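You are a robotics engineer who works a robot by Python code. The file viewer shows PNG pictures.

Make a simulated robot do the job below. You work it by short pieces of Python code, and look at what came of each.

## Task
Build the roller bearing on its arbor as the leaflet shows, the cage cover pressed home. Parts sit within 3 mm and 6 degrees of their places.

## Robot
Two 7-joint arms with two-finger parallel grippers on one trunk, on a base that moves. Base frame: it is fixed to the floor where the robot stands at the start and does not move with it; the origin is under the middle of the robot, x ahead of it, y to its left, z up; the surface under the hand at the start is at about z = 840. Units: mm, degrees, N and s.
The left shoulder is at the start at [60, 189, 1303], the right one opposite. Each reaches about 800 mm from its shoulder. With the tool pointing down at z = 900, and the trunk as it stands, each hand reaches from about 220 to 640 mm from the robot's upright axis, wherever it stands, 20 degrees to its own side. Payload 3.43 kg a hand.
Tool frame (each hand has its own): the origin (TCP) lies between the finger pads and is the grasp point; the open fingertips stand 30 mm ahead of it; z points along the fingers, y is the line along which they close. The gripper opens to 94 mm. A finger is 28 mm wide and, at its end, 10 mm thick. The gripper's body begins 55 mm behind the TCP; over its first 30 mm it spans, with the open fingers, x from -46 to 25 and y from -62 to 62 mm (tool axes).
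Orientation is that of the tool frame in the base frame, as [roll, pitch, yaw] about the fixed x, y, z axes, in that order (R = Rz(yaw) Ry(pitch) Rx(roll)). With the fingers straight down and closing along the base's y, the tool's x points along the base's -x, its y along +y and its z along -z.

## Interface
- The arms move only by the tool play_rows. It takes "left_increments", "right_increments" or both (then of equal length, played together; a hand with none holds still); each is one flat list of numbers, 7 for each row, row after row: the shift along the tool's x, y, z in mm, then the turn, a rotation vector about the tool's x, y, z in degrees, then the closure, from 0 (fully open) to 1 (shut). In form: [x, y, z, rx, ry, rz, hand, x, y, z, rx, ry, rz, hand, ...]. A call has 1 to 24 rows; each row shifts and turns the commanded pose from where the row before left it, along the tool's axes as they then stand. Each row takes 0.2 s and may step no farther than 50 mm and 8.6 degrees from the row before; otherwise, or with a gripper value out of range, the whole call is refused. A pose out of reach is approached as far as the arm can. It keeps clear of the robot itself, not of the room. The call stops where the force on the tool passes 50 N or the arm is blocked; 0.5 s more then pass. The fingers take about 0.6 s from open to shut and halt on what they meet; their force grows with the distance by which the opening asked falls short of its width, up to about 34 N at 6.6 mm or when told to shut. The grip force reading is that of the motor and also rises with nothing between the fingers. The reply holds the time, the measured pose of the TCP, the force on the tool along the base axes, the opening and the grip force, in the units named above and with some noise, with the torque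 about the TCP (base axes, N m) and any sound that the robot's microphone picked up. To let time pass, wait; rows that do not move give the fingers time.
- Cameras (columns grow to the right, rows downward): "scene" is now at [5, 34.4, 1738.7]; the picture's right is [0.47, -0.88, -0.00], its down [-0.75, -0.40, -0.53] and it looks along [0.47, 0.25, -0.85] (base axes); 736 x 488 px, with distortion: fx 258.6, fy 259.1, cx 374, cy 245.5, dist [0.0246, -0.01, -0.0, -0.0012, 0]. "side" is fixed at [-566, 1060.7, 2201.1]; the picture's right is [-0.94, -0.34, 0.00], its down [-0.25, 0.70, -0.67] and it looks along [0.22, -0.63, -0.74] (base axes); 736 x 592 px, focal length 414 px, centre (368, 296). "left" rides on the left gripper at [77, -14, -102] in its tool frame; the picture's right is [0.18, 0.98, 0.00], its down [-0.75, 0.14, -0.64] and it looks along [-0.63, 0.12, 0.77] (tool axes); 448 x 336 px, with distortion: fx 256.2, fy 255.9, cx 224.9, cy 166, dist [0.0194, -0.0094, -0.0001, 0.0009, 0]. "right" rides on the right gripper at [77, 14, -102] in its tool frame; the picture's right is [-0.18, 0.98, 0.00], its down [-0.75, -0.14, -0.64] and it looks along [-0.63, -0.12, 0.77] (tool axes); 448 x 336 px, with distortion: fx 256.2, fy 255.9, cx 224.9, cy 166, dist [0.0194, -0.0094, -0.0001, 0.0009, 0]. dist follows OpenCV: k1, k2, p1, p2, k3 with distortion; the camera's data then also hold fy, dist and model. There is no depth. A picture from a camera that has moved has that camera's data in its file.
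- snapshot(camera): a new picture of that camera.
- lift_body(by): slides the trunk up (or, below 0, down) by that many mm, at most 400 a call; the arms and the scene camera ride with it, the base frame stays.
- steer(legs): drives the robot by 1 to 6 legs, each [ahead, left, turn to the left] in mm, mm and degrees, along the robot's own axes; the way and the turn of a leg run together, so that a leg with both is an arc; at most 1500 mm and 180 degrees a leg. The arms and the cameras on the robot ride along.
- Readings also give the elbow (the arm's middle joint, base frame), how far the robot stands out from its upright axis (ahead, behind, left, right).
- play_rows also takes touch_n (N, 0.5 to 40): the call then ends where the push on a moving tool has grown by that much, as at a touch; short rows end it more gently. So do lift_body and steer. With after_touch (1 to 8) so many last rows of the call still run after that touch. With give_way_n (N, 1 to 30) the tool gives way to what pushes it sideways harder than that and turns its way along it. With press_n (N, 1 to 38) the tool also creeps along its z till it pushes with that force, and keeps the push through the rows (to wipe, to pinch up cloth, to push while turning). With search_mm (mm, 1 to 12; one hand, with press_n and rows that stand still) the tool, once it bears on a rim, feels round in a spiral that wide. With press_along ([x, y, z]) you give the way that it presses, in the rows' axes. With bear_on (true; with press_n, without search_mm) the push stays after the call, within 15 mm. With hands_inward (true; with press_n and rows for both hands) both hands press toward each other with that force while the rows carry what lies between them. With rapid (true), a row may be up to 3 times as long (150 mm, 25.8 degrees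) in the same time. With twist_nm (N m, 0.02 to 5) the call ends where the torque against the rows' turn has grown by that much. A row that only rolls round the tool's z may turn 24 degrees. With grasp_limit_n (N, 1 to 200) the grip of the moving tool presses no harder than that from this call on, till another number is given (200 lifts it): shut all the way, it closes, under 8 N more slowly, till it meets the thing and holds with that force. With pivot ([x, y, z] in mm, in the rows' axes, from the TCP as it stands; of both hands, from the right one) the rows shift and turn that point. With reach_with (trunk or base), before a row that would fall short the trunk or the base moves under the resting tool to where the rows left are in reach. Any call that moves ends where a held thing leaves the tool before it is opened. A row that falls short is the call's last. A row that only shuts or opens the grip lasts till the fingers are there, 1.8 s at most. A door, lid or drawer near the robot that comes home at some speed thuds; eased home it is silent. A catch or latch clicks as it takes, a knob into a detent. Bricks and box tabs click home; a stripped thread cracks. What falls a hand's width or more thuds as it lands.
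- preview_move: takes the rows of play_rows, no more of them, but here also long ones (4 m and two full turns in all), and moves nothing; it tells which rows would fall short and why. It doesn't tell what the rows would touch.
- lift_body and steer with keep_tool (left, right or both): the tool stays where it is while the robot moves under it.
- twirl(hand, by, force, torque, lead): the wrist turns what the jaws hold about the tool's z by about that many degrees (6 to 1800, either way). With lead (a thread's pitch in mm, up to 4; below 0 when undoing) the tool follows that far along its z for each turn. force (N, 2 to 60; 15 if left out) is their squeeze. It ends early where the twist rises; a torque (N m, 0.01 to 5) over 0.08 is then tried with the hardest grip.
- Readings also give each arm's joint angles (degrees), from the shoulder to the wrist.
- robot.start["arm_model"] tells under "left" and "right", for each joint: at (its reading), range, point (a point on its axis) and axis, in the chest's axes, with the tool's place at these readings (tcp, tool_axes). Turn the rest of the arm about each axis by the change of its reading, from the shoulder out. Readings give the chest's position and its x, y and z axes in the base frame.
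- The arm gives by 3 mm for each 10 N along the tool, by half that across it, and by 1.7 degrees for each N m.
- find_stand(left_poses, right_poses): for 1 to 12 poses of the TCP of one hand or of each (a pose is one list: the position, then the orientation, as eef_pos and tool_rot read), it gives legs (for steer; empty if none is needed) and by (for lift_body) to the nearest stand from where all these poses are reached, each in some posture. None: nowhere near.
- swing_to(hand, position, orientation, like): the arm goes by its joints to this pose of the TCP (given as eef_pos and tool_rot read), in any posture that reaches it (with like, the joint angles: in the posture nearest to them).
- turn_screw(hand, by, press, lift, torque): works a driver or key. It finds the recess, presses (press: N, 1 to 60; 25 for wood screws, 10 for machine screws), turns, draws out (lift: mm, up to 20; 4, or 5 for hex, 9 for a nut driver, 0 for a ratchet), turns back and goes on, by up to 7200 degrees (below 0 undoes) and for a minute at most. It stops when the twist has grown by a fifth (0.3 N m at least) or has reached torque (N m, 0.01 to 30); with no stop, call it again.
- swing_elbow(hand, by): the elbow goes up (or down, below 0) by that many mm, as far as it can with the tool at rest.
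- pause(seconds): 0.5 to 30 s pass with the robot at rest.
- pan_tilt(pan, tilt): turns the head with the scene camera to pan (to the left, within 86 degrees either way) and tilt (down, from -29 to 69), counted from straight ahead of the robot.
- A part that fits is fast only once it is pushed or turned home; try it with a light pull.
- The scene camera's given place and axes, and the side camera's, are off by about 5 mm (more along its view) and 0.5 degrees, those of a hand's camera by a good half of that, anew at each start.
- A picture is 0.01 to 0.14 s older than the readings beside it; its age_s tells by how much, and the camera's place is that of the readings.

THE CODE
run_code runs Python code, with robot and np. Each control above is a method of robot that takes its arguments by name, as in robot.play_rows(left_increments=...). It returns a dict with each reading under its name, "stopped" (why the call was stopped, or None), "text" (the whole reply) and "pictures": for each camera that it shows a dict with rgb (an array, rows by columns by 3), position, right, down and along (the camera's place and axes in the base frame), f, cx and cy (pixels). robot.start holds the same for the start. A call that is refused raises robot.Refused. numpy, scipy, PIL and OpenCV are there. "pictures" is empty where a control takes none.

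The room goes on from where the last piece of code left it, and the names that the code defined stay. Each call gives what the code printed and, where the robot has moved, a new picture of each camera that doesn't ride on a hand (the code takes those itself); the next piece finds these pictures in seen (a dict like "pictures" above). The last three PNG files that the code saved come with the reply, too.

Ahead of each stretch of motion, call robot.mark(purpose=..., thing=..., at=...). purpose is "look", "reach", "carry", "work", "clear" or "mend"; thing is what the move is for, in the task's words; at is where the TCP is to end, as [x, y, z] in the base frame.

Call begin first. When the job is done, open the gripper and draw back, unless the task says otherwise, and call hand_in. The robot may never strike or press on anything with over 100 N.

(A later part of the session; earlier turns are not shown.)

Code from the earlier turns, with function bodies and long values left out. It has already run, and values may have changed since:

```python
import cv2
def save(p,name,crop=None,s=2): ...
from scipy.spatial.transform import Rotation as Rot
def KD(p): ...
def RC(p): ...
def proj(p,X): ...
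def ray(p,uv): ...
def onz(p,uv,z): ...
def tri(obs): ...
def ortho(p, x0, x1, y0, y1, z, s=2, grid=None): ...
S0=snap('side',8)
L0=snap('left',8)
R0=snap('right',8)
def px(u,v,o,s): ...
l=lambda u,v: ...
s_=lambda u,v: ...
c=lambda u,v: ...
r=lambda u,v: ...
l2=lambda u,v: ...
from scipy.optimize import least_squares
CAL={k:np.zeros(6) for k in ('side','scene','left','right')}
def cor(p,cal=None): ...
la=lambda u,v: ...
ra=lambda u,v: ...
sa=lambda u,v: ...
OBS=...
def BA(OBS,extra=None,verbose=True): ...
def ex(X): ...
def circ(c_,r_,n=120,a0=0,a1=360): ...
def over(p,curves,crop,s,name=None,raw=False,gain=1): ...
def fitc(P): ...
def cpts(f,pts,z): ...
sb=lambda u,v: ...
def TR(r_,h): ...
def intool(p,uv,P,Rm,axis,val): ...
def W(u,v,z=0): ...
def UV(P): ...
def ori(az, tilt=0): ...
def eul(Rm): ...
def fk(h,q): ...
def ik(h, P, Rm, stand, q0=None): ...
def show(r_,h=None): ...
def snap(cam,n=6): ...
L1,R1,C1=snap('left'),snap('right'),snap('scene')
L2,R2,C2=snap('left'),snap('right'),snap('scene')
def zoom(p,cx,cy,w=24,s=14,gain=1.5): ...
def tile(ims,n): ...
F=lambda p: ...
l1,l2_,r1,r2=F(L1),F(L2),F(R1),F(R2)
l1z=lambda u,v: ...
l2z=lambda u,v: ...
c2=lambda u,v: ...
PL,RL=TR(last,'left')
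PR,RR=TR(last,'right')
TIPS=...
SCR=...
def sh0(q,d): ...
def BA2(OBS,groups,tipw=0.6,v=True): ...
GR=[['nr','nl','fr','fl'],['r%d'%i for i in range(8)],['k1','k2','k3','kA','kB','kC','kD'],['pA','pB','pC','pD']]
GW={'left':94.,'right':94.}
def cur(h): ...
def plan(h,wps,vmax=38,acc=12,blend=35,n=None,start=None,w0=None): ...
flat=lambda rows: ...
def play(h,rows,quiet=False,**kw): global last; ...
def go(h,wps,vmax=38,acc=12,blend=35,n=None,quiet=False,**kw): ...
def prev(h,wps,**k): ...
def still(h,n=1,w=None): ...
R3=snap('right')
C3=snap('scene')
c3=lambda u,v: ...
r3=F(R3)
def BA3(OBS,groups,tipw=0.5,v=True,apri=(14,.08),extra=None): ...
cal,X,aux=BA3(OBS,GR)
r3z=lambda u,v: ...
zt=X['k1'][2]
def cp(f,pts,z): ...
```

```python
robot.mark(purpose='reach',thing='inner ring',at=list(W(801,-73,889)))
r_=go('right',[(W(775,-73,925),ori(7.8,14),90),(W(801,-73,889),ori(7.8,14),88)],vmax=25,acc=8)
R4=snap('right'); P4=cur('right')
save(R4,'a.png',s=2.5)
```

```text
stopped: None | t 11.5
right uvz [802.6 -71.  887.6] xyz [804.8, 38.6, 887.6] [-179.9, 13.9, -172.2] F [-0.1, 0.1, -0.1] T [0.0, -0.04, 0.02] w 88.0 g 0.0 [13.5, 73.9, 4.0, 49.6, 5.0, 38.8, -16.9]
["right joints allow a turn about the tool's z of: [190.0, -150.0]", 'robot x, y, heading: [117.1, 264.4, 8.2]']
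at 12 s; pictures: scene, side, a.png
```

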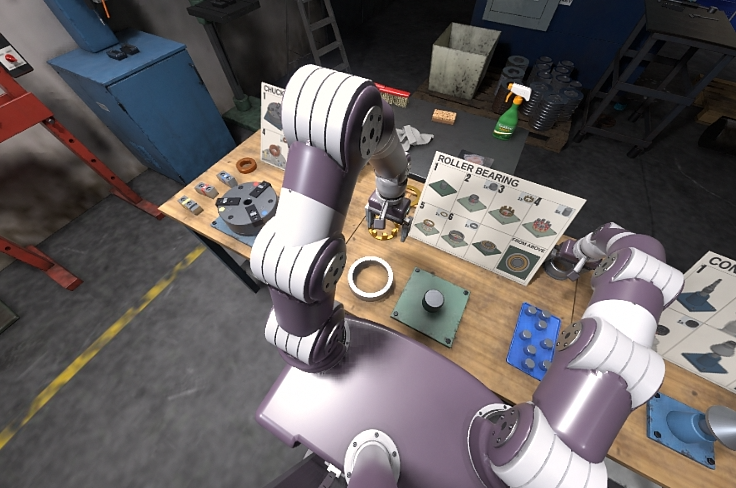

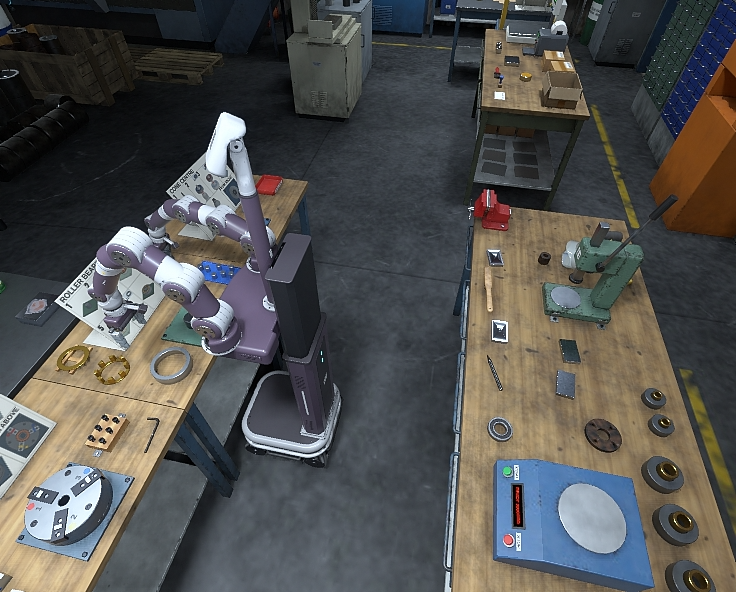

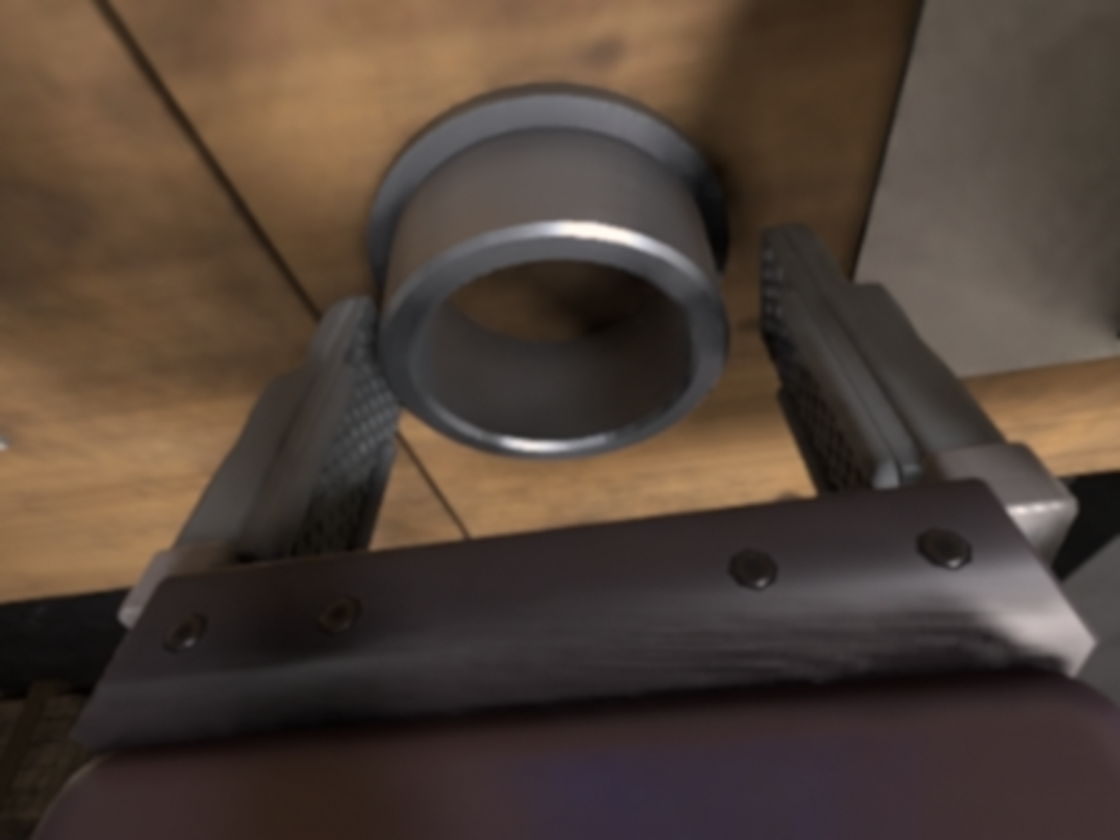

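```python
MNT={'left':((L2['position']-PL)@RL,RC(L2)@RL),'right':((R2['position']-PR)@RR,RC(R2)@RR)}
def tcp_of(p):
    m,M=MNT[p['cam']]; Rm=RC(p).T@M; return p['position']-Rm@m,Rm
for p in (R3,R4): P,Rm=tcp_of(p); print(UV(P),np.round(eul(Rm),2))
r4=F(R4)
print(tri([(cor(R3),r3(630,190)[1]),(cor(R4),r4(603,50)[1])]), tri([(cor(R3),r3(725,334)[1]),(cor(R4),r4(747,325)[1])]))
for zt in (838,846):
  for dz in (34,38): print(zt,dz,'top out',cp(r4,[(378,350),(420,280),(500,233),(570,221),(660,243),(729,330),(690,405),(620,445),(550,458),(450,435)],zt+dz),'in',cp(r4,[(418,360),(460,288),(550,260),(640,273),(691,335),(660,400),(560,438),(470,420)],zt+dz))
  print('flange',cp(r4,[(368,240),(410,150),(480,105),(550,92),(640,110),(705,165),(728,235)],zt+4),'root',cp(r4,[(402,210),(470,145),(550,128),(630,140),(690,185)],zt+4),'bore',cp(r4,[(460,310),(500,335),(555,343),(610,330),(650,305)],zt))
```

```text
[724.6 -76.7 955.2] [ 179.92   13.88 -172.33]
[803.9 -69.5 888.6] [-179.97   13.85 -172.22]
(array([759.03021628,  49.43201279, 841.96850989]), [array([ 1.1, -0.3]), array([-2. ,  0.6])]) (array([869.13056584, 105.72889627, 813.3442396 ]), [array([0.1, 0.2]), array([-0.1, -0.3])])
838 34 top out ([814.7, -74.2], 41.08, 0.77) in ([814.0, -74.1], 32.28, 0.42)
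838 38 top out ([810.1, -73.4], 39.47, 0.74) in ([809.4, -73.3], 31.02, 0.4)
flange ([810.3, -73.7], 46.36, 0.23) root ([813.8, -73.5], 42.52, 0.17) bore ([810.9, -72.5], 32.97, 0.24)
846 34 top out ([805.6, -72.7], 37.86, 0.71) in ([804.9, -72.6], 29.75, 0.39)
846 38 top out ([801.0, -72.0], 36.25, 0.68) in ([800.3, -71.9], 28.49, 0.37)
flange ([803.5, -72.6], 43.56, 0.22) root ([806.7, -72.5], 39.94, 0.16) bore ([804.2, -71.5], 31.03, 0.23)
at 12 s; pictures: none, as the robot has not moved
```

```python
r_=robot.pause(seconds=0.5); last=r_; show(r_)
for h in ('right','left'):
    p=snap(h,1); P,Rm=tcp_of(p); print(UV(P),np.round(eul(Rm),2))
print(r_['chest position'],r_['chest axes'])
q=r_['right_joint angles']; p,Rr,_=fk('right',q); A=np.array(r_['chest axes']).T; print(UV(A@p+r_['chest position']))
```

```text
stopped: None | t 12.0
left uvz [ 556.6  444.2 1048.7] xyz [491.2, 515.6, 1048.7] [180.0, 0.0, -172.1] F [0.38, -0.19, -0.03] T [0.01, 0.03, -0.02] w 93.9 g 0.1 [1.8, 16.3, 14.0, 114.1, 0.0, 35.6, -1.8]
right uvz [802.6 -71.  887.7] xyz [804.8, 38.6, 887.7] [-179.9, 13.9, -172.2] F [-0.06, 0.19, 0.0] T [0.0, 0.01, 0.0] w 88.0 g 0.1 [13.5, 73.8, 4.1, 49.7, 5.0, 38.7, -16.9]
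['robot x, y, heading: [117.1, 264.4, 8.2]']
[803.8 -69.5 888.7] [-179.96   13.92 -172.22]
[ 556.6  445.  1046.8] [-1.7997e+02 -2.0000e-02 -1.7204e+02]
[122.2, 264.5, 1182.2] [[0.9905, 0.1371, -0.0023], [-0.1371, 0.9906, 0.0004], [0.0023, -0.0001, 1.0]]
[800.7 -71.9 889.1]
at 12 s; pictures: scene, side
```

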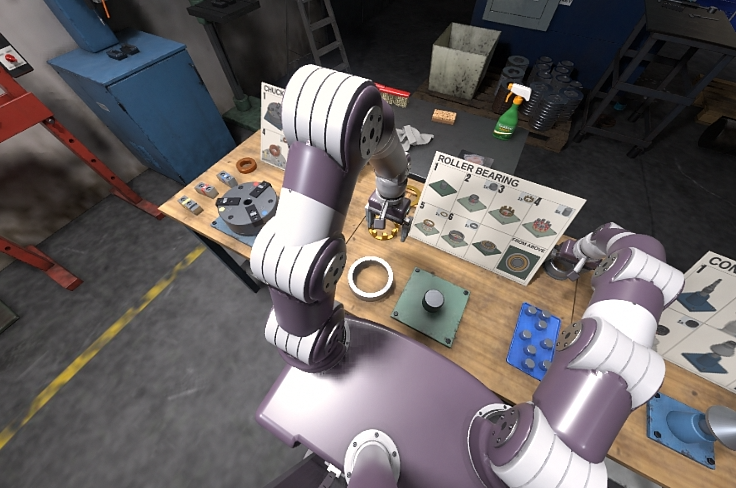

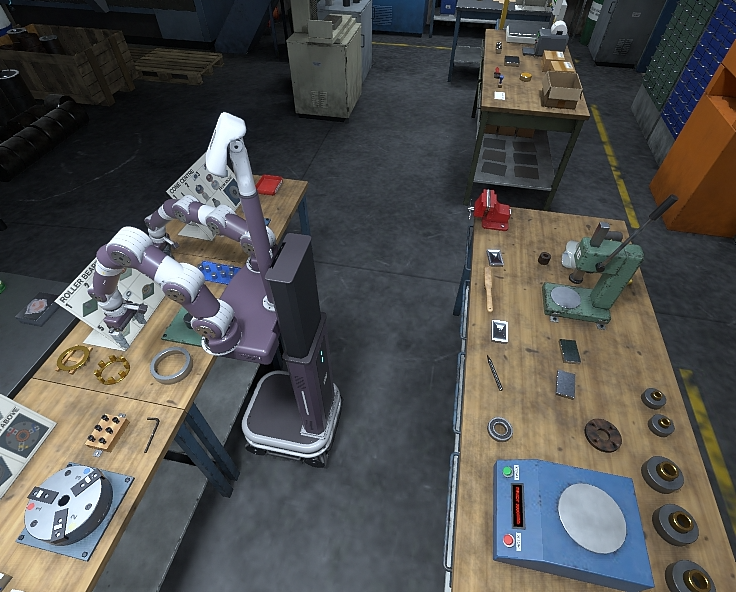

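```python
L3=snap('left')
def gray(p): return cv2.cvtColor(p['rgb'],cv2.COLOR_RGB2GRAY)
def track(pa,pb,uv,win=21):
    a=np.float32(uv).reshape(-1,1,2); ga,gb=gray(pa).astype(float),gray(pb).astype(float); gb=np.clip(gb*ga.mean()/gb.mean(),0,255)
    b,s,e=cv2.calcOpticalFlowPyrLK(ga.astype(np.uint8),gb.astype(np.uint8),a,None,winSize=(win,win),maxLevel=2,criteria=(3,50,0.001)); return b.reshape(-1,2)
for n in ('fl','kA','kB','wash','pA','pC'):
    uv=[u for p,u in OBS[n] if p is L2][0]; print(n,(track(L2,L3,[uv])[0]-uv).round(2),(proj(cor(L3),X[n])-proj(cor(L2),X[n])).round(2))
print(L2['position'],L3['position'],np.degrees(Rot.from_matrix(RC(L3).T@RC(L2)).as_rotvec()))
```

```text
fl [ 0.3  -0.12] [1.03 0.16]
kA [ 0.56 -0.05] [1.55 0.53]
kB [0.53 0.09] [1.13 0.59]
wash [ 0.76 -0.04] [1.99 0.59]
pA [0.51 0.07] [1.26 0.58]
pC [0.38 0.15] [1.   0.68]
[ 414.6  491.3 1151.7] [ 415.3  489.9 1150.3] [-0.02848809  0.01998177  0.05721867]
at 12 s; pictures: none, as the robot has not moved
```

```python
CMD={'right':(W(802.9,-70.7,888.2),ori(7.8,14)),'left':(W(556.4,445.5,1048),ori(7.9,0))}
def cur(h): return CMD[h]
def apply_rows(h,rows):
    P,Rm=CMD[h]
    for r_ in rows: P=P+Rm@np.array(r_[:3]); Rm=Rm@Rot.from_rotvec(np.radians(r_[3:6])).as_matrix()
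    return P,Rm
def play(h,rows,quiet=False,**kw):
    global last
    r_=robot.play_rows(**{h+'_increments':flat(rows)},**kw); last=r_; GW[h]=94*(1-rows[-1][6])
    if r_['stopped'] or 'press_n' in kw or 'give_way_n' in kw: CMD[h]=TR(r_,h)
    else: CMD[h]=apply_rows(h,rows)
    if not quiet: show(r_,h); print('cmd',UV(CMD[h][0]))
    return r_
def rel(h,d,w=None):
    P,Rm=cur(h); return list(Rm.T@np.asarray(d,float))+[0,0,0,float(np.clip(1-(GW[h] if w is None else w)/94,0,1))]
robot.mark(purpose='reach',thing='inner ring',at=list(W(802,-74.2,887)))
r_=play('right',[rel('right',W(-1,-3.5,-1),84)]+still('right',1,80)+still('right',2,60))
R5=snap('right'); save(R5,'a.png',s=2.5)
```

```text
stopped: None | t 13.0
right uvz [801.9 -74.9 887.6] xyz [804.6, 34.6, 887.6] [180.0, 13.9, -172.3] F [0.37, 0.04, 0.29] T [-0.02, -0.15, -0.04] w 75.3 g 34.3 [13.9, 74.2, 3.9, 49.3, 5.2, 39.0, -17.4]
["right joints allow a turn about the tool's z of: [190.0, -150.0]", 'robot x, y, heading: [117.1, 264.4, 8.2]']
cmd [801.9 -74.2 887.2]
at 13 s; pictures: scene, side, a.png
```

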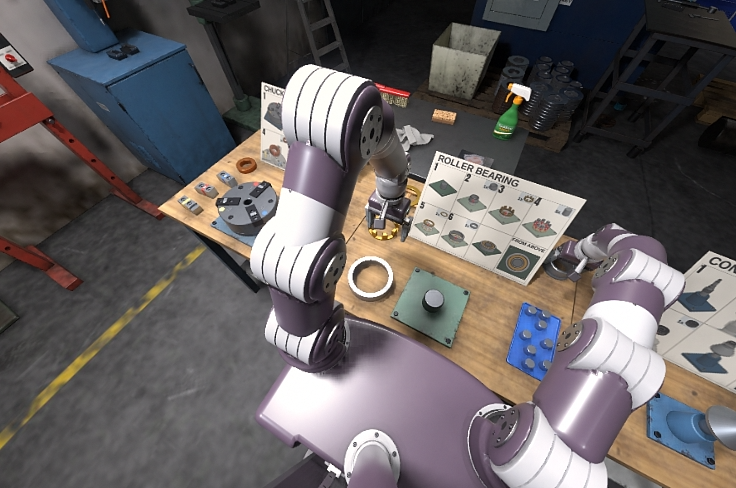

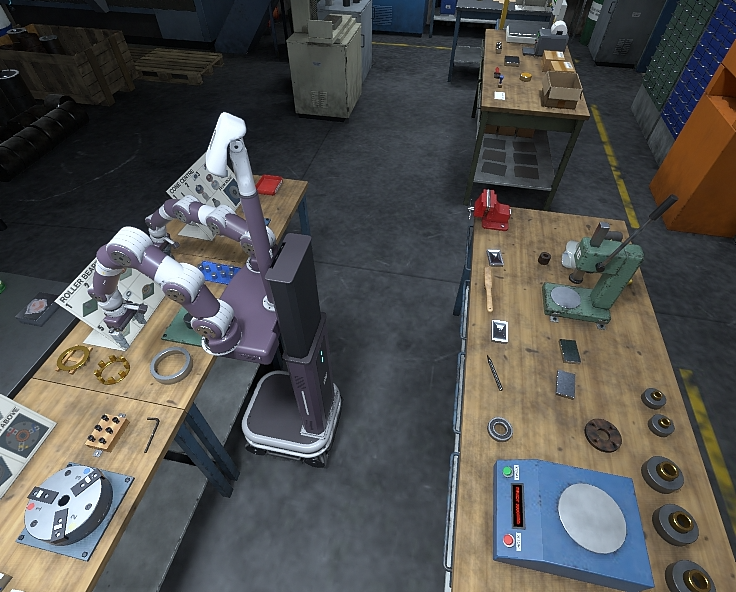

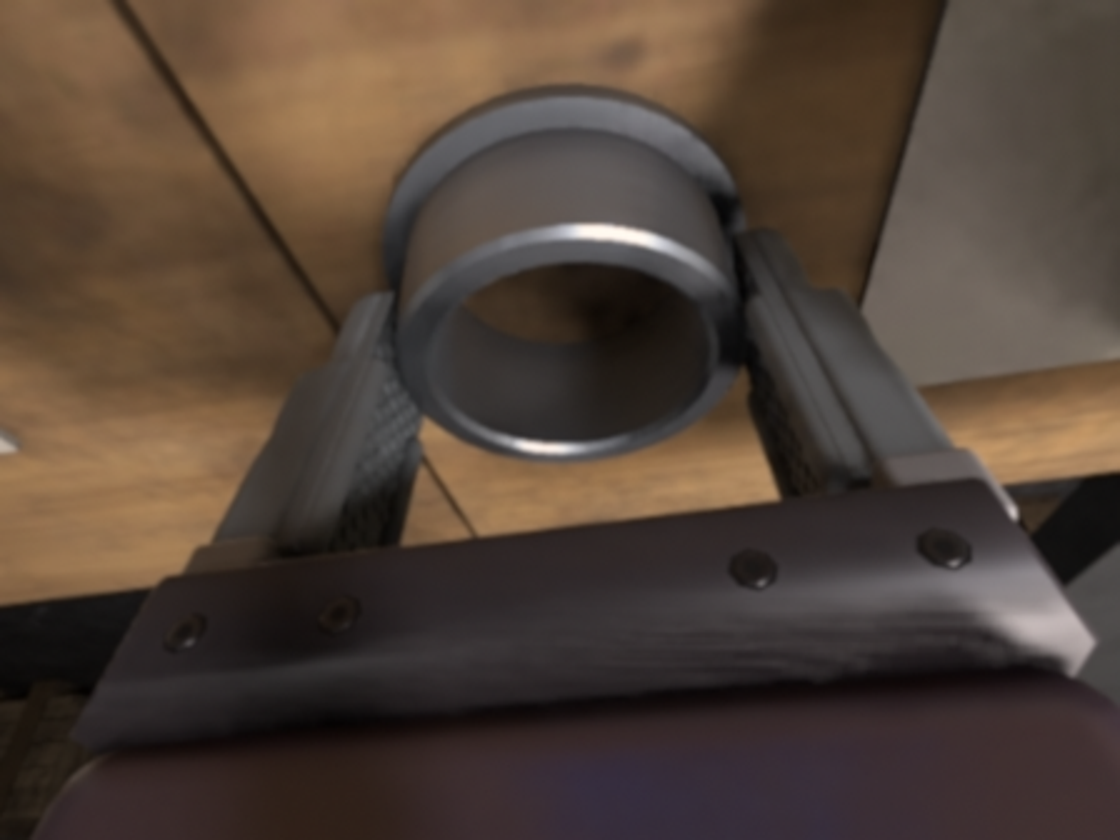

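```python
def dirv(az): return np.array([np.cos(np.radians(az)),np.sin(np.radians(az)),0])
ARB=W(485,250,0)
tgt=ARB-4*dirv(38)+[0,0,960]
robot.mark(purpose='carry',thing='inner ring',at=list(ARB-4*dirv(38)+[0,0,900]))
wps=[(W(798,-76,925),ori(7.8,14)),(W(640,-76,965),ori(10,14)),(W(530,120,972),ori(30,14)),(tgt,ori(38,14))]
prev('right',wps,blend=60)
r_=go('right',wps,blend=60,vmax=36,acc=10)
R6=snap('right'); C6=snap('scene'); L6=snap('left'); save(R6,'a.png',s=2.5); save(C6,'b.png',(380,240,520,360),8)
```

```text
17 rows every row is in reach
stopped: None | t 17.9
right uvz [481.4 247.2 961.5] xyz [443.4, 310.2, 961.5] [-180.0, 13.9, -142.0] F [0.6, -0.3, -5.2] T [-0.02, 0.01, -0.03] w 75.4 g 33.9 [-36.6, 17.4, 29.0, 121.6, 44.6, -2.4, -38.2]
["right joints allow a turn about the tool's z of: [330.0, -170.0]", 'robot x, y, heading: [117.1, 264.4, 8.2]']
cmd [481.5 248.  960. ]
at 18 s; pictures: scene, side, a.png, b.png
```

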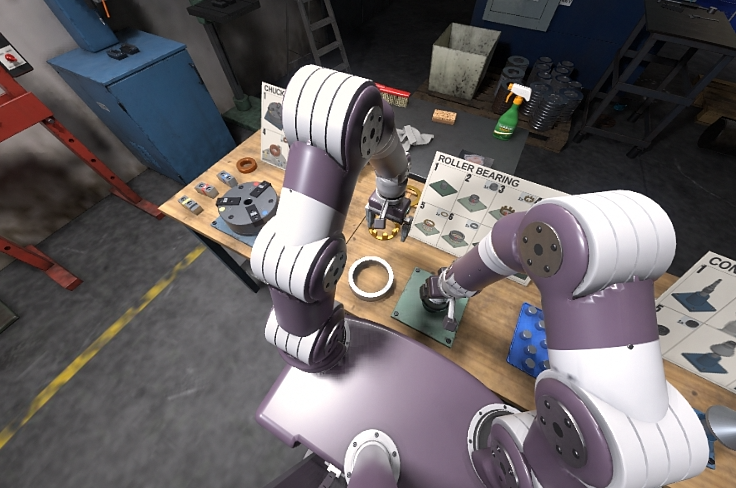

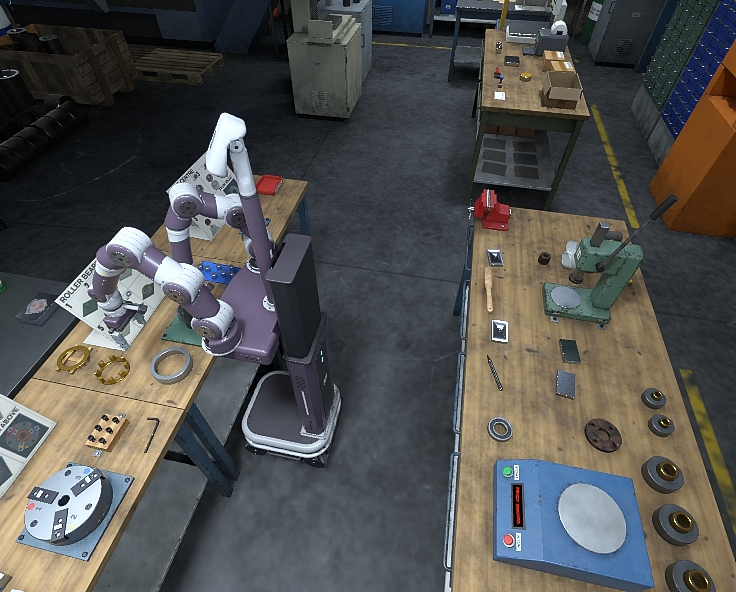

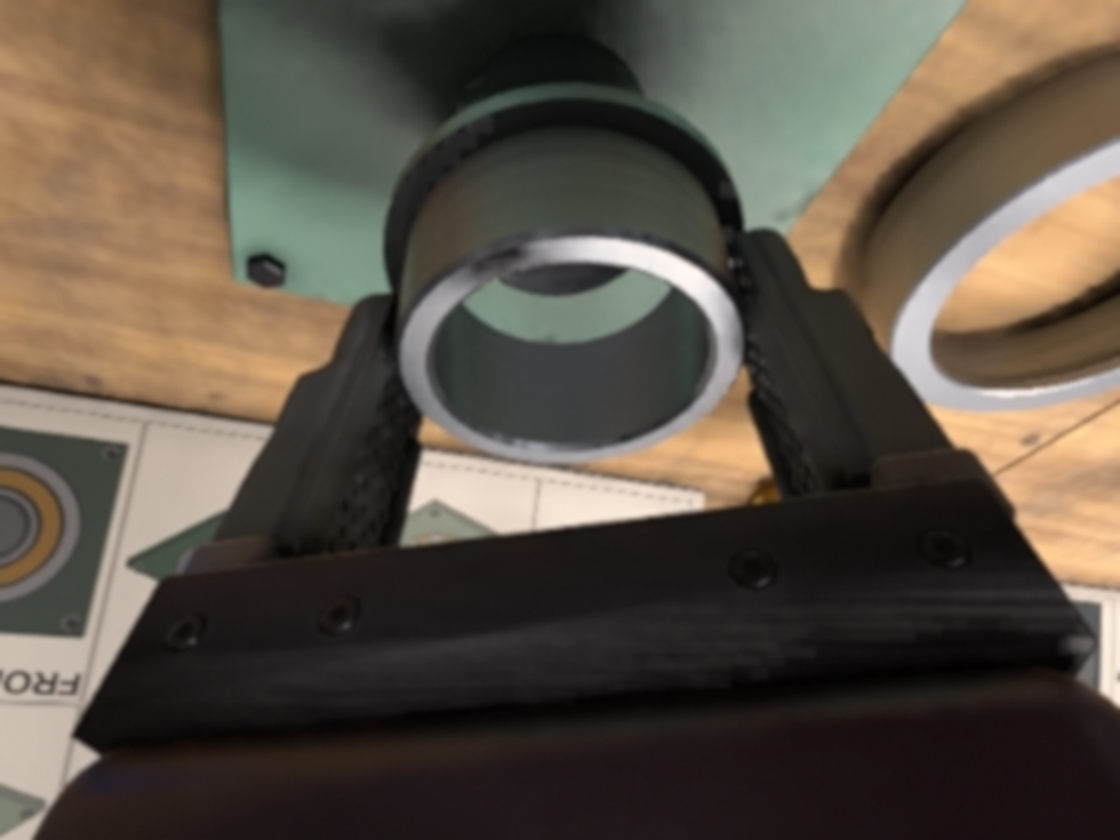

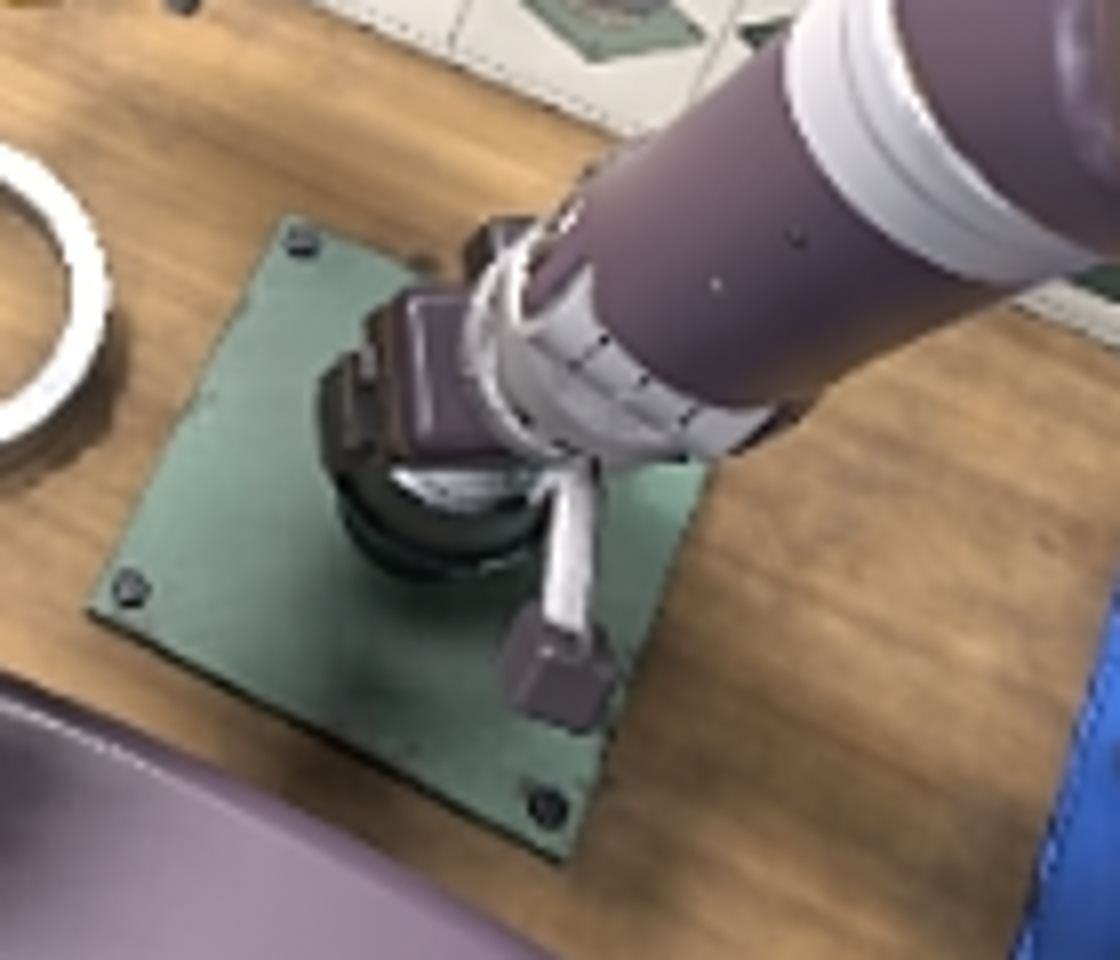

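```python
save(over(R6,[],(135,0,315,195),6,gain=1.8),'a.png',s=1)
save(tile([zoom(R6,150,140,32,10,2),zoom(R6,305,112,32,10,2),zoom(R3,142,140,32,10,2),zoom(R3,318,112,32,10,2)],2),'b.png',s=1)
```

```text
at 18 s; pictures: a.png, b.png
```

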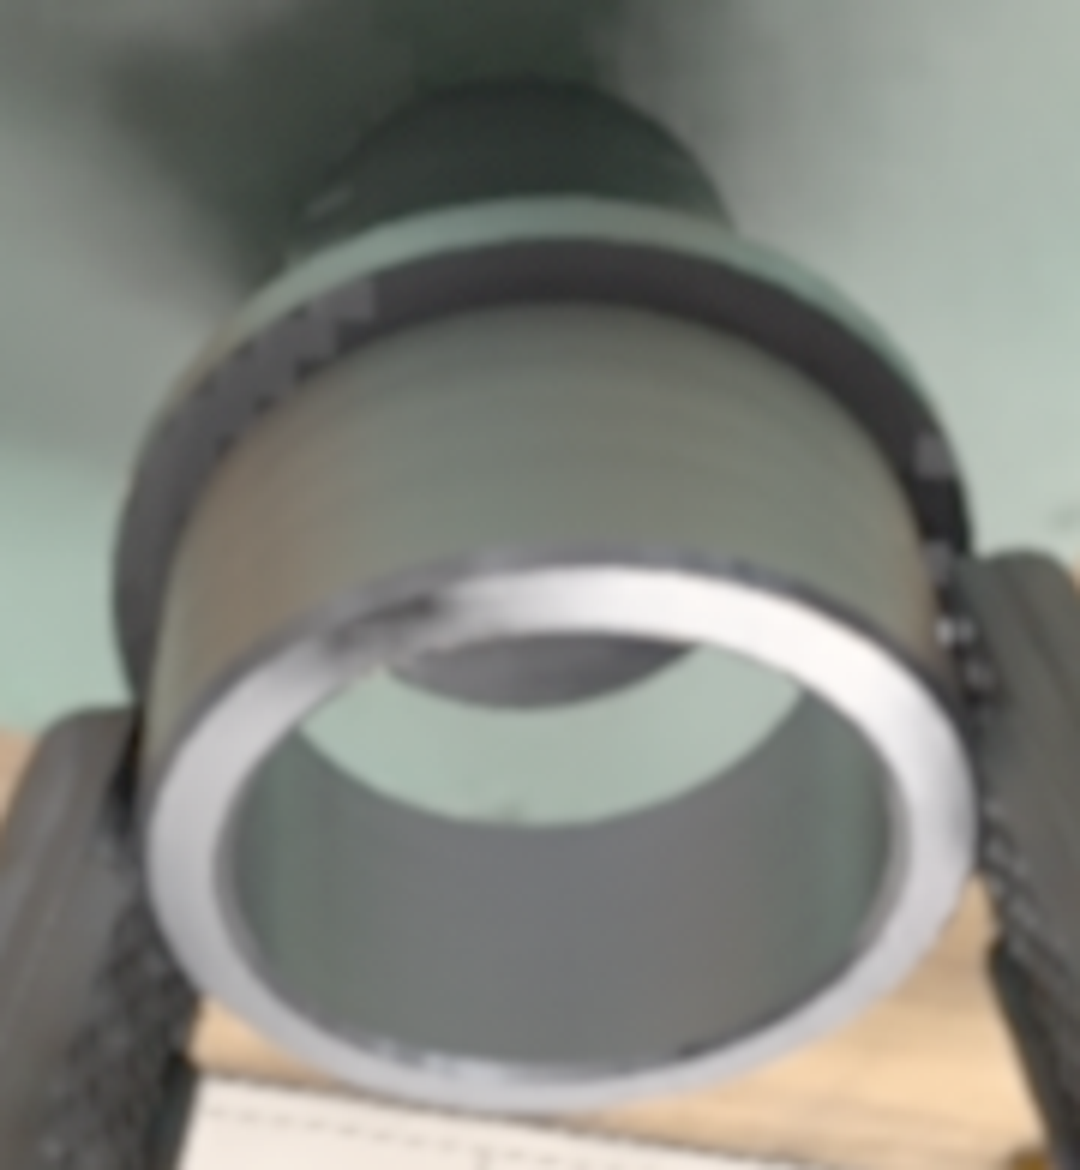

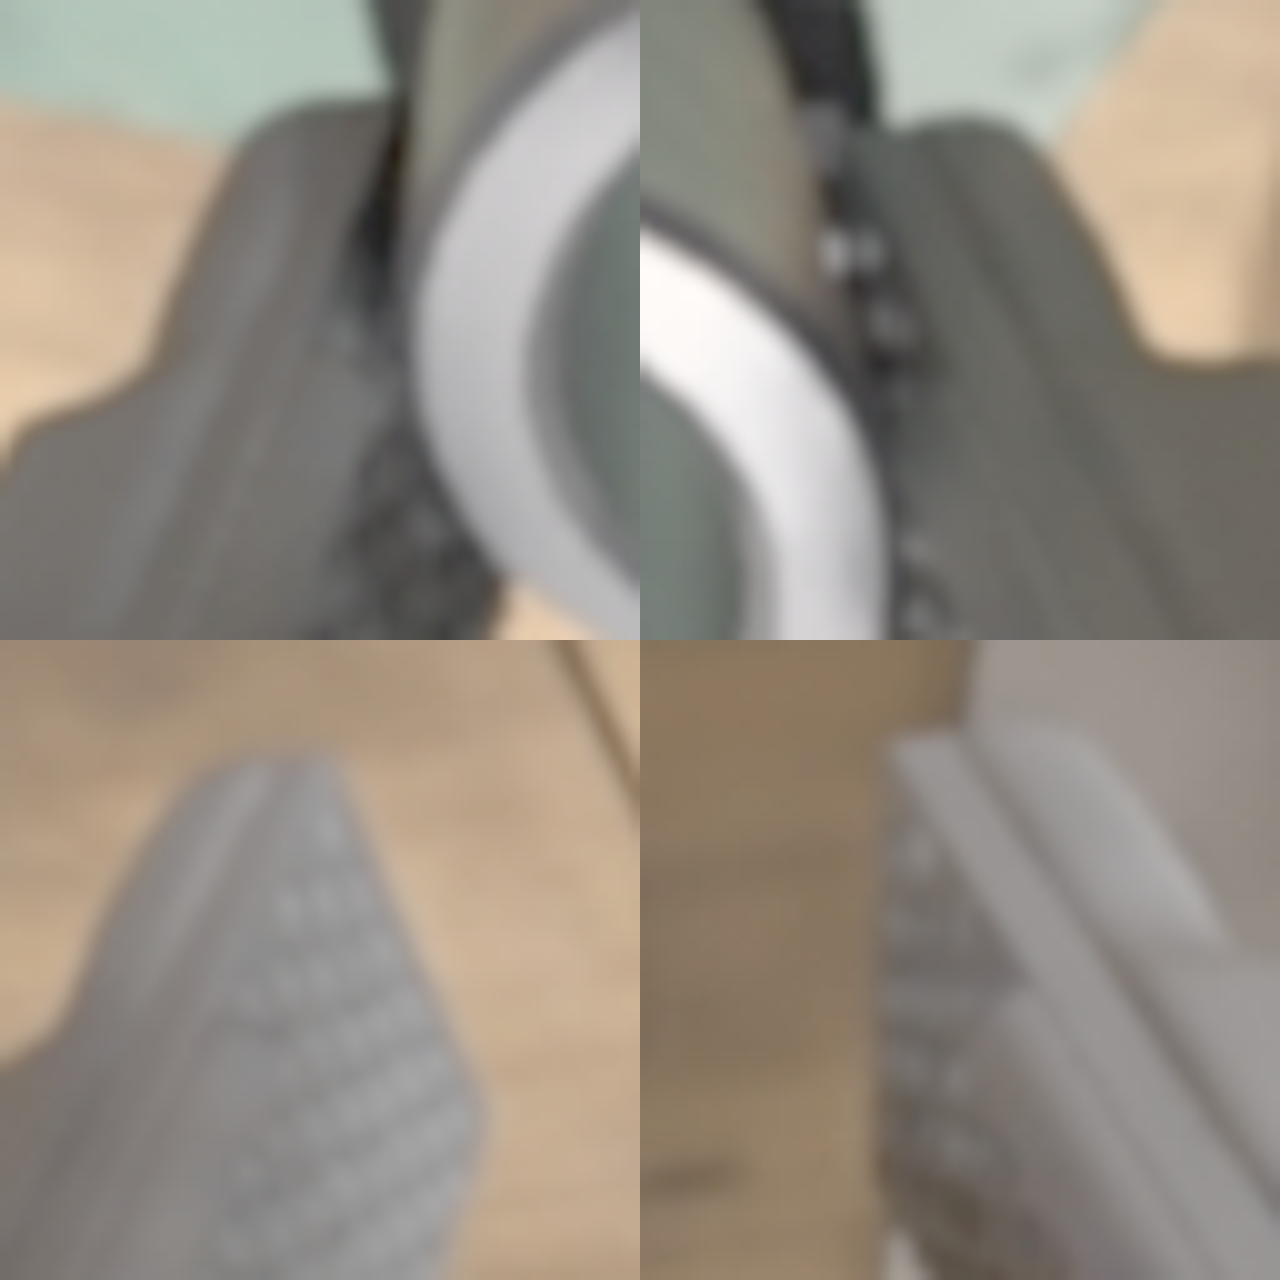

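```python
r6=F(R6); r6z=lambda u,v:(R6,px(u,v,(135,0),6))
OBS['fr'].append(r6(266,270)); OBS['lfl'].append(r6(704,494)); OBS['kA'].append(r6(1031,439))
OBS['kE']=[r3(630,190),r4(603,50)]; GR[2].append('kE')
OBS.pop('ir',None)
def fixpose(p,P,Rm):
    # replace a hand picture's noisy pose by one from a better TCP pose
    m,M=MNT[p['cam']]; q=dict(p); q['position']=P+Rm@m; q['right'],q['down'],q['along']=M@Rm.T; return q
NOT=[(R2,PR,RR,-1,94,(115.5,147.0)),(R2,PR,RR,1,94,(343.7,111.0)),(R2,PR,RR,-1,75.4,(132.5,144.3)),(R2,PR,RR,1,75.4,(323.5,114.7))]
def notchfit(dl):
    cal=dict(CAL); cal['right']=CAL['right']+[0,0,dl,0,0,0]; q=cor(R2,cal)
    f=lambda x:np.ravel([proj(q,PR+RR@[x[0],s*(w/2+x[1]),x[2]])-uv for _,_,_,s,w,uv in NOT])
    o=least_squares(f,[13,8,2]); return o.x.round(1),o.fun.round(2)
print(notchfit(0))
src=__import__('inspect')
def BA4(OBS,groups,tipw=0.5,v=True,apri=(13.7,.4),extra=None,nfev=20):
    names=list(OBS); cams=list(CAL); pics=[]
    for n in names:
        for p,_ in OBS[n]:
            if not any(p is q for q in pics) and p['cam']!='side': pics.append(p)
    X0=np.array([tri([(cor(p),uv) for p,uv in OBS[n]])[0] for n in names]); npic=len(pics); o1=38; o2=o1+6*npic
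    sg={'side':[4,4,6,.4,.4,.4],'scene':[4,4,6,.4,.4,.4],'left':[2,2,3.5,.3,.3,.3],'right':[2,2,3.5,.3,.3,.3]}
    allp=pics+[S0]; idx={id(p):[(i,uv) for i,n in enumerate(names) for q,uv in OBS[n] if q is p] for p in allp}
    def f(x,rep=False):
        cal={k:x[6*i:6*i+6] for i,k in enumerate(cams)}; d=x[24:27]; a,zt,wy,sx,sz,y0,y1,nx,ny,nz,_=x[27:38]; pp=x[o1:o2].reshape(-1,6); XX=x[o2:].reshape(-1,3); X=dict(zip(names,XX)); r_=[]
        for j,p in enumerate(allp):
            q=cor(p,{p['cam']:cal[p['cam']]+(pp[j] if j<npic else 0)}); q=sh0(q,d) if p.get('stand0') else q
            if rep: p['ba']=q
            ii=[i for i,_ in idx[id(p)]]; e=proj(q,XX[ii])-np.array([uv for _,uv in idx[id(p)]]); r_+=list(e.ravel()/0.3)
            if rep and v: print(p['cam'],len(ii),'rms',np.sqrt((e**2).mean()).round(2),'max',names[ii[np.argmax(np.abs(e).max(1))]],np.abs(e).max().round(1),pp[j].round(2) if j<npic else '')
        cc={id(p):cor(p,cal) for p in (L2,R2)}; C=lambda p:cc[id(L2 if p['cam']=='left' else R2)]
        e=[proj(cor(t[0],cal) if t[0] is L1 else C(t[0]),t[1]+t[2]@[t[3][0]*a,t[3][1]*(wy-(47-t[5]/2 if len(t)>5 else 0)),zt])-t[4] for t in TIPS]+[proj(C(p),P+Rm@[sx,s*(y0,y1)[k],sz])-uv for p,P,Rm,s,k,uv in SCR]
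        e+=[proj(C(p),P+Rm@[nx,s*(w/2+ny),nz])-uv for p,P,Rm,s,w,uv in NOT]
        r_+=list(np.ravel(e)/tipw)
        if rep and v:
            print(np.round(e,1).tolist()); print('d',d.round(2),x[27:37].round(2)); [print(k,cal[k].round(2)) for k in cams]
            print({n:UV(X[n]).tolist() for n in names})
        for k in cams: r_+=list(cal[k]/sg[k])
        r_+=list(d/[2,2,.3])+[(zt-30)/.4,(wy-48)/1.,(a-apri[0])/apri[1],_]+list((pp/[.9,.9,.9,.07,.07,.07]).ravel())
        for g in groups:
            z=np.array([X[n][2] for n in g]); r_+=list((z-z.mean())/0.2)
        if extra: r_+=list(extra(X))
        return np.array(r_)
    x0=np.r_[np.concatenate([CAL[k] for k in cams]),0,0,0,14,30,48,23,-65,42,23,13,8,2,0,np.zeros(6*npic),X0.ravel()]
    o=least_squares(f,x0,loss='soft_l1',f_scale=2,max_nfev=nfev)
    f(o.x,True)
    return {k:o.x[6*i:6*i+6] for i,k in enumerate(cams)},dict(zip(names,o.x[o2:].reshape(-1,3))),o.x[24:38]
cal,X,aux=BA4(OBS,GR); CAL.update(cal)
for p,P,Rm in((L2,PL,RL),(R2,PR,RR)): print(((cor(p)['position']-P)@Rm).round(2))
save(L6,'a.png',s=2.5)
```

```text
(array([13.2, 12.1,  4.1]), array([ 0.28,  0.17, -0.28,  0.06, -0.42,  0.32,  0.05, -0.46]))
left 16 rms 0.21 max kD 0.7 [ 0.37  0.39 -1.14 -0.01  0.02  0.  ]
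scene 13 rms 0.19 max arb 0.5 [ 0.15 -0.11 -0.29  0.01  0.03  0.02]
scene 19 rms 0.25 max r0 0.6 [-0.03  0.18  0.42 -0.02  0.   -0.03]
right 11 rms 0.24 max k3 0.5 [-0.18  0.16  0.39  0.    0.01 -0.01]
right 14 rms 0.22 max lfl 0.5 [ 0.18  0.43 -0.05 -0.01 -0.04  0.02]
right 6 rms 0.18 max k3 0.3 [ 0.36  0.07  1.19 -0.    0.06 -0.02]
right 3 rms 0.07 max kA 0.1 [-0.32 -0.12  0.34  0.   -0.03 -0.  ]
left 11 rms 0.19 max kD 0.6 [ 0.81  0.59 -0.15 -0.01  0.05 -0.01]
left 11 rms 0.15 max lfl 0.4 [-0.87 -0.29  0.06 -0.   -0.04 -0.  ]
scene 3 rms 0.52 max lfl 0.7 [-0.08  0.02 -0.13  0.01 -0.02 -0.  ]
right 2 rms 0.07 max kE 0.1 [ 0.63 -0.44 -0.82  0.01  0.    0.02]
right 1 rms 0.04 max kE 0.0 [-1.04 -0.48 -0.2   0.01 -0.01 -0.01]
side 21 rms 0.2 max k2 0.5 
[[-0.1, 0.1], [0.1, -1.2], [-0.0, -0.1], [-0.1, 0.5], [-0.4, 0.3], [0.5, 0.6], [0.1, -0.1], [-0.3, -0.5], [0.0, 0.1], [0.1, -0.0], [0.0, 0.0], [-0.1, -0.0], [-0.1, -0.2], [-0.0, -0.6], [0.1, 0.2], [0.1, 0.4], [0.1, 0.1], [0.1, 0.1], [-0.0, 0.2], [-0.2, -0.3]]
d [-0.21 -0.56  0.07] [ 13.88  29.95  48.04  24.05 -64.24  40.    21.95  12.61  10.34   5.5 ]
side [ 1.33  1.33  4.83 -0.38  0.25 -0.11]
scene [ 0.85  1.89 -0.36  0.06  0.37 -0.26]
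left [ 0.83 -1.03 -4.49  0.03  0.29  0.12]
right [-1.3   0.47 -1.79 -0.08  0.21 -0.13]
{'nr': [405.6, 167.6, 857.0], 'nl': [404.9, 331.4, 857.0], 'fr': [568.7, 167.9, 857.0], 'fl': [569.0, 331.2, 857.0], 'arb': [486.3, 249.9, 896.3], 'r0': [451.4, -40.0, 868.1], 'r1': [489.8, -37.8, 868.2], 'r2': [470.1, -81.8, 868.1], 'r3': [528.9, -75.7, 868.1], 'r4': [525.1, -18.8, 868.1], 'r5': [574.4, -52.9, 868.1], 'r6': [603.3, -19.0, 868.1], 'r7': [611.3, -57.0, 868.1], 'k1': [513.6, -198.7, 839.2], 'k2': [585.9, -146.8, 839.1], 'k3': [675.7, -187.8, 839.3], 'lf': [693.9, 2.0, 840.9], 'kA': [585.8, 584.2, 839.2], 'kB': [675.6, 543.1, 839.2], 'kC': [803.5, 444.8, 839.2], 'kD': [592.7, 283.7, 839.2], 'lfl': [688.8, 422.7, 845.4], 'wash': [547.1, 668.4, 845.0], 'pA': [638.2, 486.8, 871.4], 'pB': [631.0, 525.5, 871.4], 'pC': [729.8, 502.2, 871.4], 'pD': [723.5, 541.3, 871.4], 'ltr': [839.7, 3.4, 1103.3], 'ltl': [836.2, 426.2, 1104.6], 'kE': [761.1, -54.6, 839.2]}
[  82.48  -15.69 -106.29]
[  79.81   12.73 -103.46]
at 18 s; pictures: a.png
```

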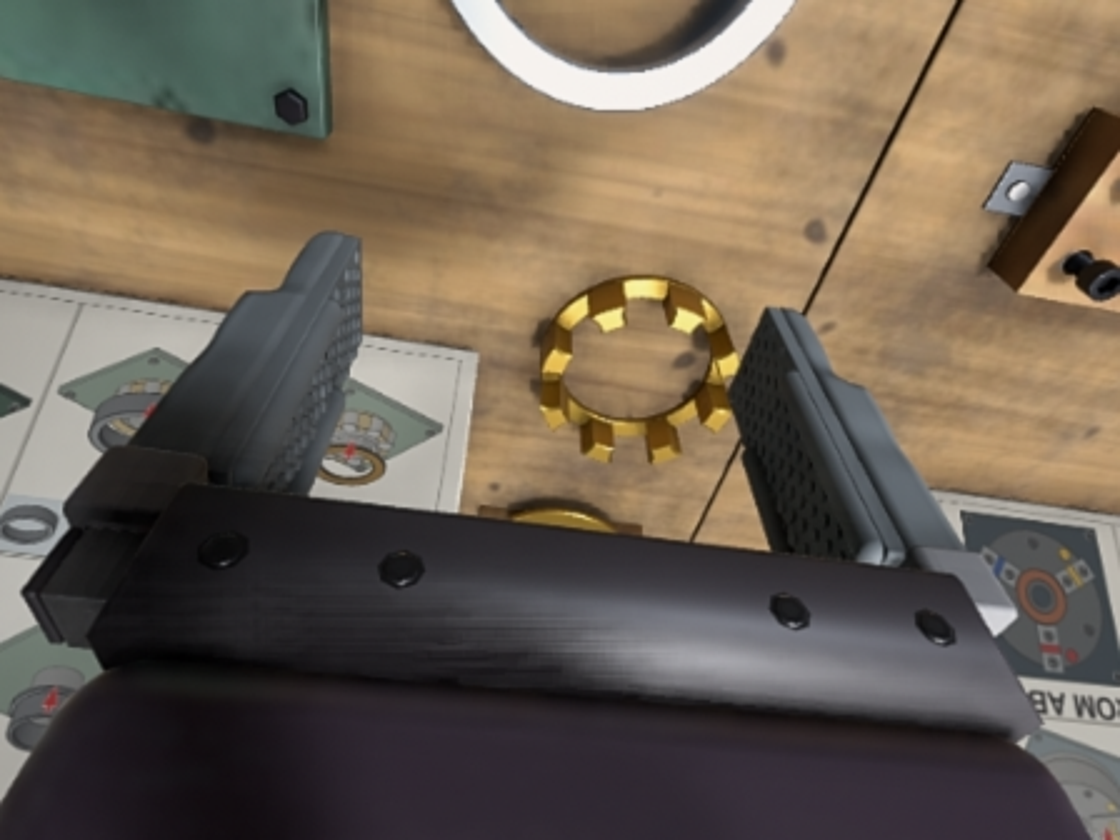

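```python
def rad_res(q,uv,c_,z,R_):
    Pp=onz(q,np.array(uv,float).reshape(-1,2),z); return np.linalg.norm(Pp[:,:2]-c_[:2],axis=1)-R_
g=lambda pts:[r6z(*a)[1] for a in pts]
ring=dict(fb=g([(300,255),(420,207),(560,193),(700,220),(830,295)]),ft=g([(112,590),(150,465),(260,338),(400,262),(570,236),(740,270),(880,365),(965,510)]),
 root=g([(175,555),(270,410),(410,326),(560,302),(720,332),(860,440),(920,540)]),
 to=g([(146,860),(200,730),(600,565),(760,594),(900,680),(974,820),(930,940),(780,1060),(540,1114),(330,1068),(190,965)]),
 ti=g([(214,865),(260,745),(450,645),(580,631),(720,650),(850,725),(910,830),(860,950),(700,1050),(400,1062),(260,970)]),
 bb=g([(305,730),(400,798),(530,826),(680,795),(795,705)]))
q=R6['ba']; P6,Rm6=tcp_of(R6)
def fitring(Ro):
    def f(x):
        c_=x[:2]; zb,hf,h,Rf,Rto,Rti,Rb=x[2:]
        return np.r_[rad_res(q,ring['fb'],c_,zb+.5,Rf),rad_res(q,ring['ft'],c_,zb+hf,Rf-.3),rad_res(q,ring['root'],c_,zb+hf,Ro),rad_res(q,ring['to'],c_,zb+h,Rto),rad_res(q,ring['ti'],c_,zb+h,Rti),rad_res(q,ring['bb'],c_,zb+1,Rb)]
    o=least_squares(f,[447,313,915,5,36,45,37,31,30]); return o.x,np.std(o.fun)
for Ro in (37.5,38.5,39.5):
    x,e=fitring(Ro); print(Ro,UV(x[:3]),x[3:].round(1),round(e,2),'rel',(x[:3]-(P6+q['position']-cor(R6)['position'])).round(1))
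ab=g([(340,165),(420,102),(520,76),(620,105),(700,175)]); at=g([(385,672),(450,698),(525,709),(610,692),(690,650)])
print('arb foot',[ (z,UV(fitc(onz(q,ab,z))[0]),fitc(onz(q,ab,z))[1]) for z in (851,853)])
for z,R_ in ((896,28),(896,29),(894,29)):
    o=least_squares(lambda x:rad_res(q,at,x,z,R_),[447,313]); print('arb top',z,R_,UV(o.x),o.fun.round(1))
o=least_squares(lambda x:rad_res(q,ab,x,852,29),[447,313]); print('foot',UV(o.x),o.fun.round(1))
print('R2 arb',fitc(onz(R2['ba'],[r2(*a)[1] for a in [(679,140),(715,55),(795,22),(855,55),(869,105),(835,180),(755,219),(700,195)]],896.3)),UV([447,313]))
print('R2 foot',fitc(onz(R2['ba'],[r2(*a)[1] for a in [(654,90),(668,50),(700,12),(658,115)]],852)))
print('plate',UV(tri([(R2['ba'],r2(530,354)[1]),(R0['ba'],ra(1168,568)[1]),(L0['ba'],l(58,600)[1]),(R6['ba'],r6(235,282)[1])])[0]))
print(UV(P6),UV(q['position']-cor(R6)['position']),UV(tcp_of(R5)[0]))
```

```text
37.5 [484.1 249.8 915.7] [ 6.9 38.4 43.  35.9 30.2 30.8] 0.4 rel [  2.1   1.5 -45.9]
38.5 [486.6 250.9 912.3] [ 7.1 39.4 44.1 36.8 31.  31.7] 0.41 rel [  4.5   2.9 -49.2]
39.5 [489.2 252.  908.9] [ 7.3 40.5 45.2 37.8 31.8 32.5] 0.42 rel [  6.9   4.3 -52.6]
arb foot [(851, array([487.8, 250.3]), np.float64(28.21)), (853, array([486.7, 249.9]), np.float64(27.91))]
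arb top 896 28 [487.4 249.9] [-0.1 -0.1  0.3 -0.1 -0.1]
arb top 896 29 [486.4 249.5] [-0.3 -0.1  0.5 -0.  -0.2]
arb top 894 29 [488.1 250.2] [-0.2 -0.1  0.4 -0.1 -0.2]
foot [488.3 250.4] [-0.2 -0.1  0.4 -0.1 -0.2]
R2 arb (array([448.7, 313.8]), np.float64(26.78), np.float64(0.26)) [485.3 249.4]
R2 foot (array([447.7, 310.5]), np.float64(25.63), np.float64(0.32))
plate [580.5 156.3 853.9]
[481.5 248.9 961.8] [ 0.3 -0.2 -0.3] [801.9 -73.2 886.7]
at 18 s; pictures: none, as the robot has not moved
```

```python
P0,Rm=cur('right'); Pa=P0+W(1.6,-0.5,0)
robot.mark(purpose='carry',thing='inner ring',at=[Pa[0],Pa[1],901.5])
rows=[rel('right',W(1.0,-0.3,-4)),rel('right',W(.6,-0.2,-5))]+[rel('right',[0,0,-4])]*4+[rel('right',[0,0,-5])]*6+[rel('right',[0,0,-2.5])]*3
r_=play('right',rows,touch_n=7)
print(r_['text'])
R7=snap('right'); save(R7,'a.png',s=2.5)
```

```text
stopped: stopped in row 15 (right hand): the force on the tool changed by as much as was asked; the commanded pose now lies on the row's line, as far along as the tool got | t 21.6
right uvz [482.7 246.  900.7] xyz [444.9, 309.2, 900.7] [-179.9, 14.0, -142.1] F [-1.4, -1.3, -4.2] T [0.03, 0.01, 0.0] w 75.4 g 33.9 [-36.3, 9.9, 61.0, 97.3, 38.1, -2.6, -32.1]
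["right joints allow a turn about the tool's z of: [330.0, -170.0]", 'robot x, y, heading: [117.1, 264.4, 8.2]', "stopped in row 15 (right hand): the force on the tool changed by as much as was asked; the commanded pose now lies on the row's line, as far along as the tool got"]
cmd [482.7 246.  900.7]
clock: 21.6
left_eef_pos: [490.3, 518.2, 1048.9]
left_tool_rot: [-179.9, 0.0, -172.1]
left_wrist_force: [0.5, 0.1, 0.1]
left_ft_torque: [0.04, 0.01, 0.0]
left_width: 93.9
left_finger_force: 0.2
left_joint angles: [1.8, 16.5, 13.9, 113.9, 0.0, 35.7, -1.8]
left_elbow: [307.0, 484.7, 1451.7]
right_eef_pos: [444.9, 309.2, 900.7]
right_tool_rot: [-179.9, 14.0, -142.1]
right_wrist_force: [-1.4, -1.3, -4.2]
right_ft_torque: [0.03, 0.01, 0.0]
right_width: 75.4
right_finger_force: 33.9
right_joint angles: [-36.3, 9.9, 61.0, 97.3, 38.1, -2.6, -32.1]
right_elbow: [340.5, 219.6, 1358.0]
right joints allow a turn about the tool's z of: [330.0, -170.0]
trunk travel left (down, up): [-755.0, 235.0]
robot x, y, heading: [117.1, 264.4, 8.2]
stands out: [449.0, 265.0, 262.0, 280.0]
chest position: [121.0, 265.0, 1182.5]
chest axes: [[0.9906, 0.1371, -0.0014], [-0.1371, 0.9906, -0.0005], [0.0013, 0.0007, 1.0]]
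head pan, tilt: [28.2, 57.7]
stopped in row 15 (right hand): the force on the tool changed by as much as was asked; the commanded pose now lies on the row's line, as far along as the tool got
at 22 s; pictures: scene, side, a.png
```

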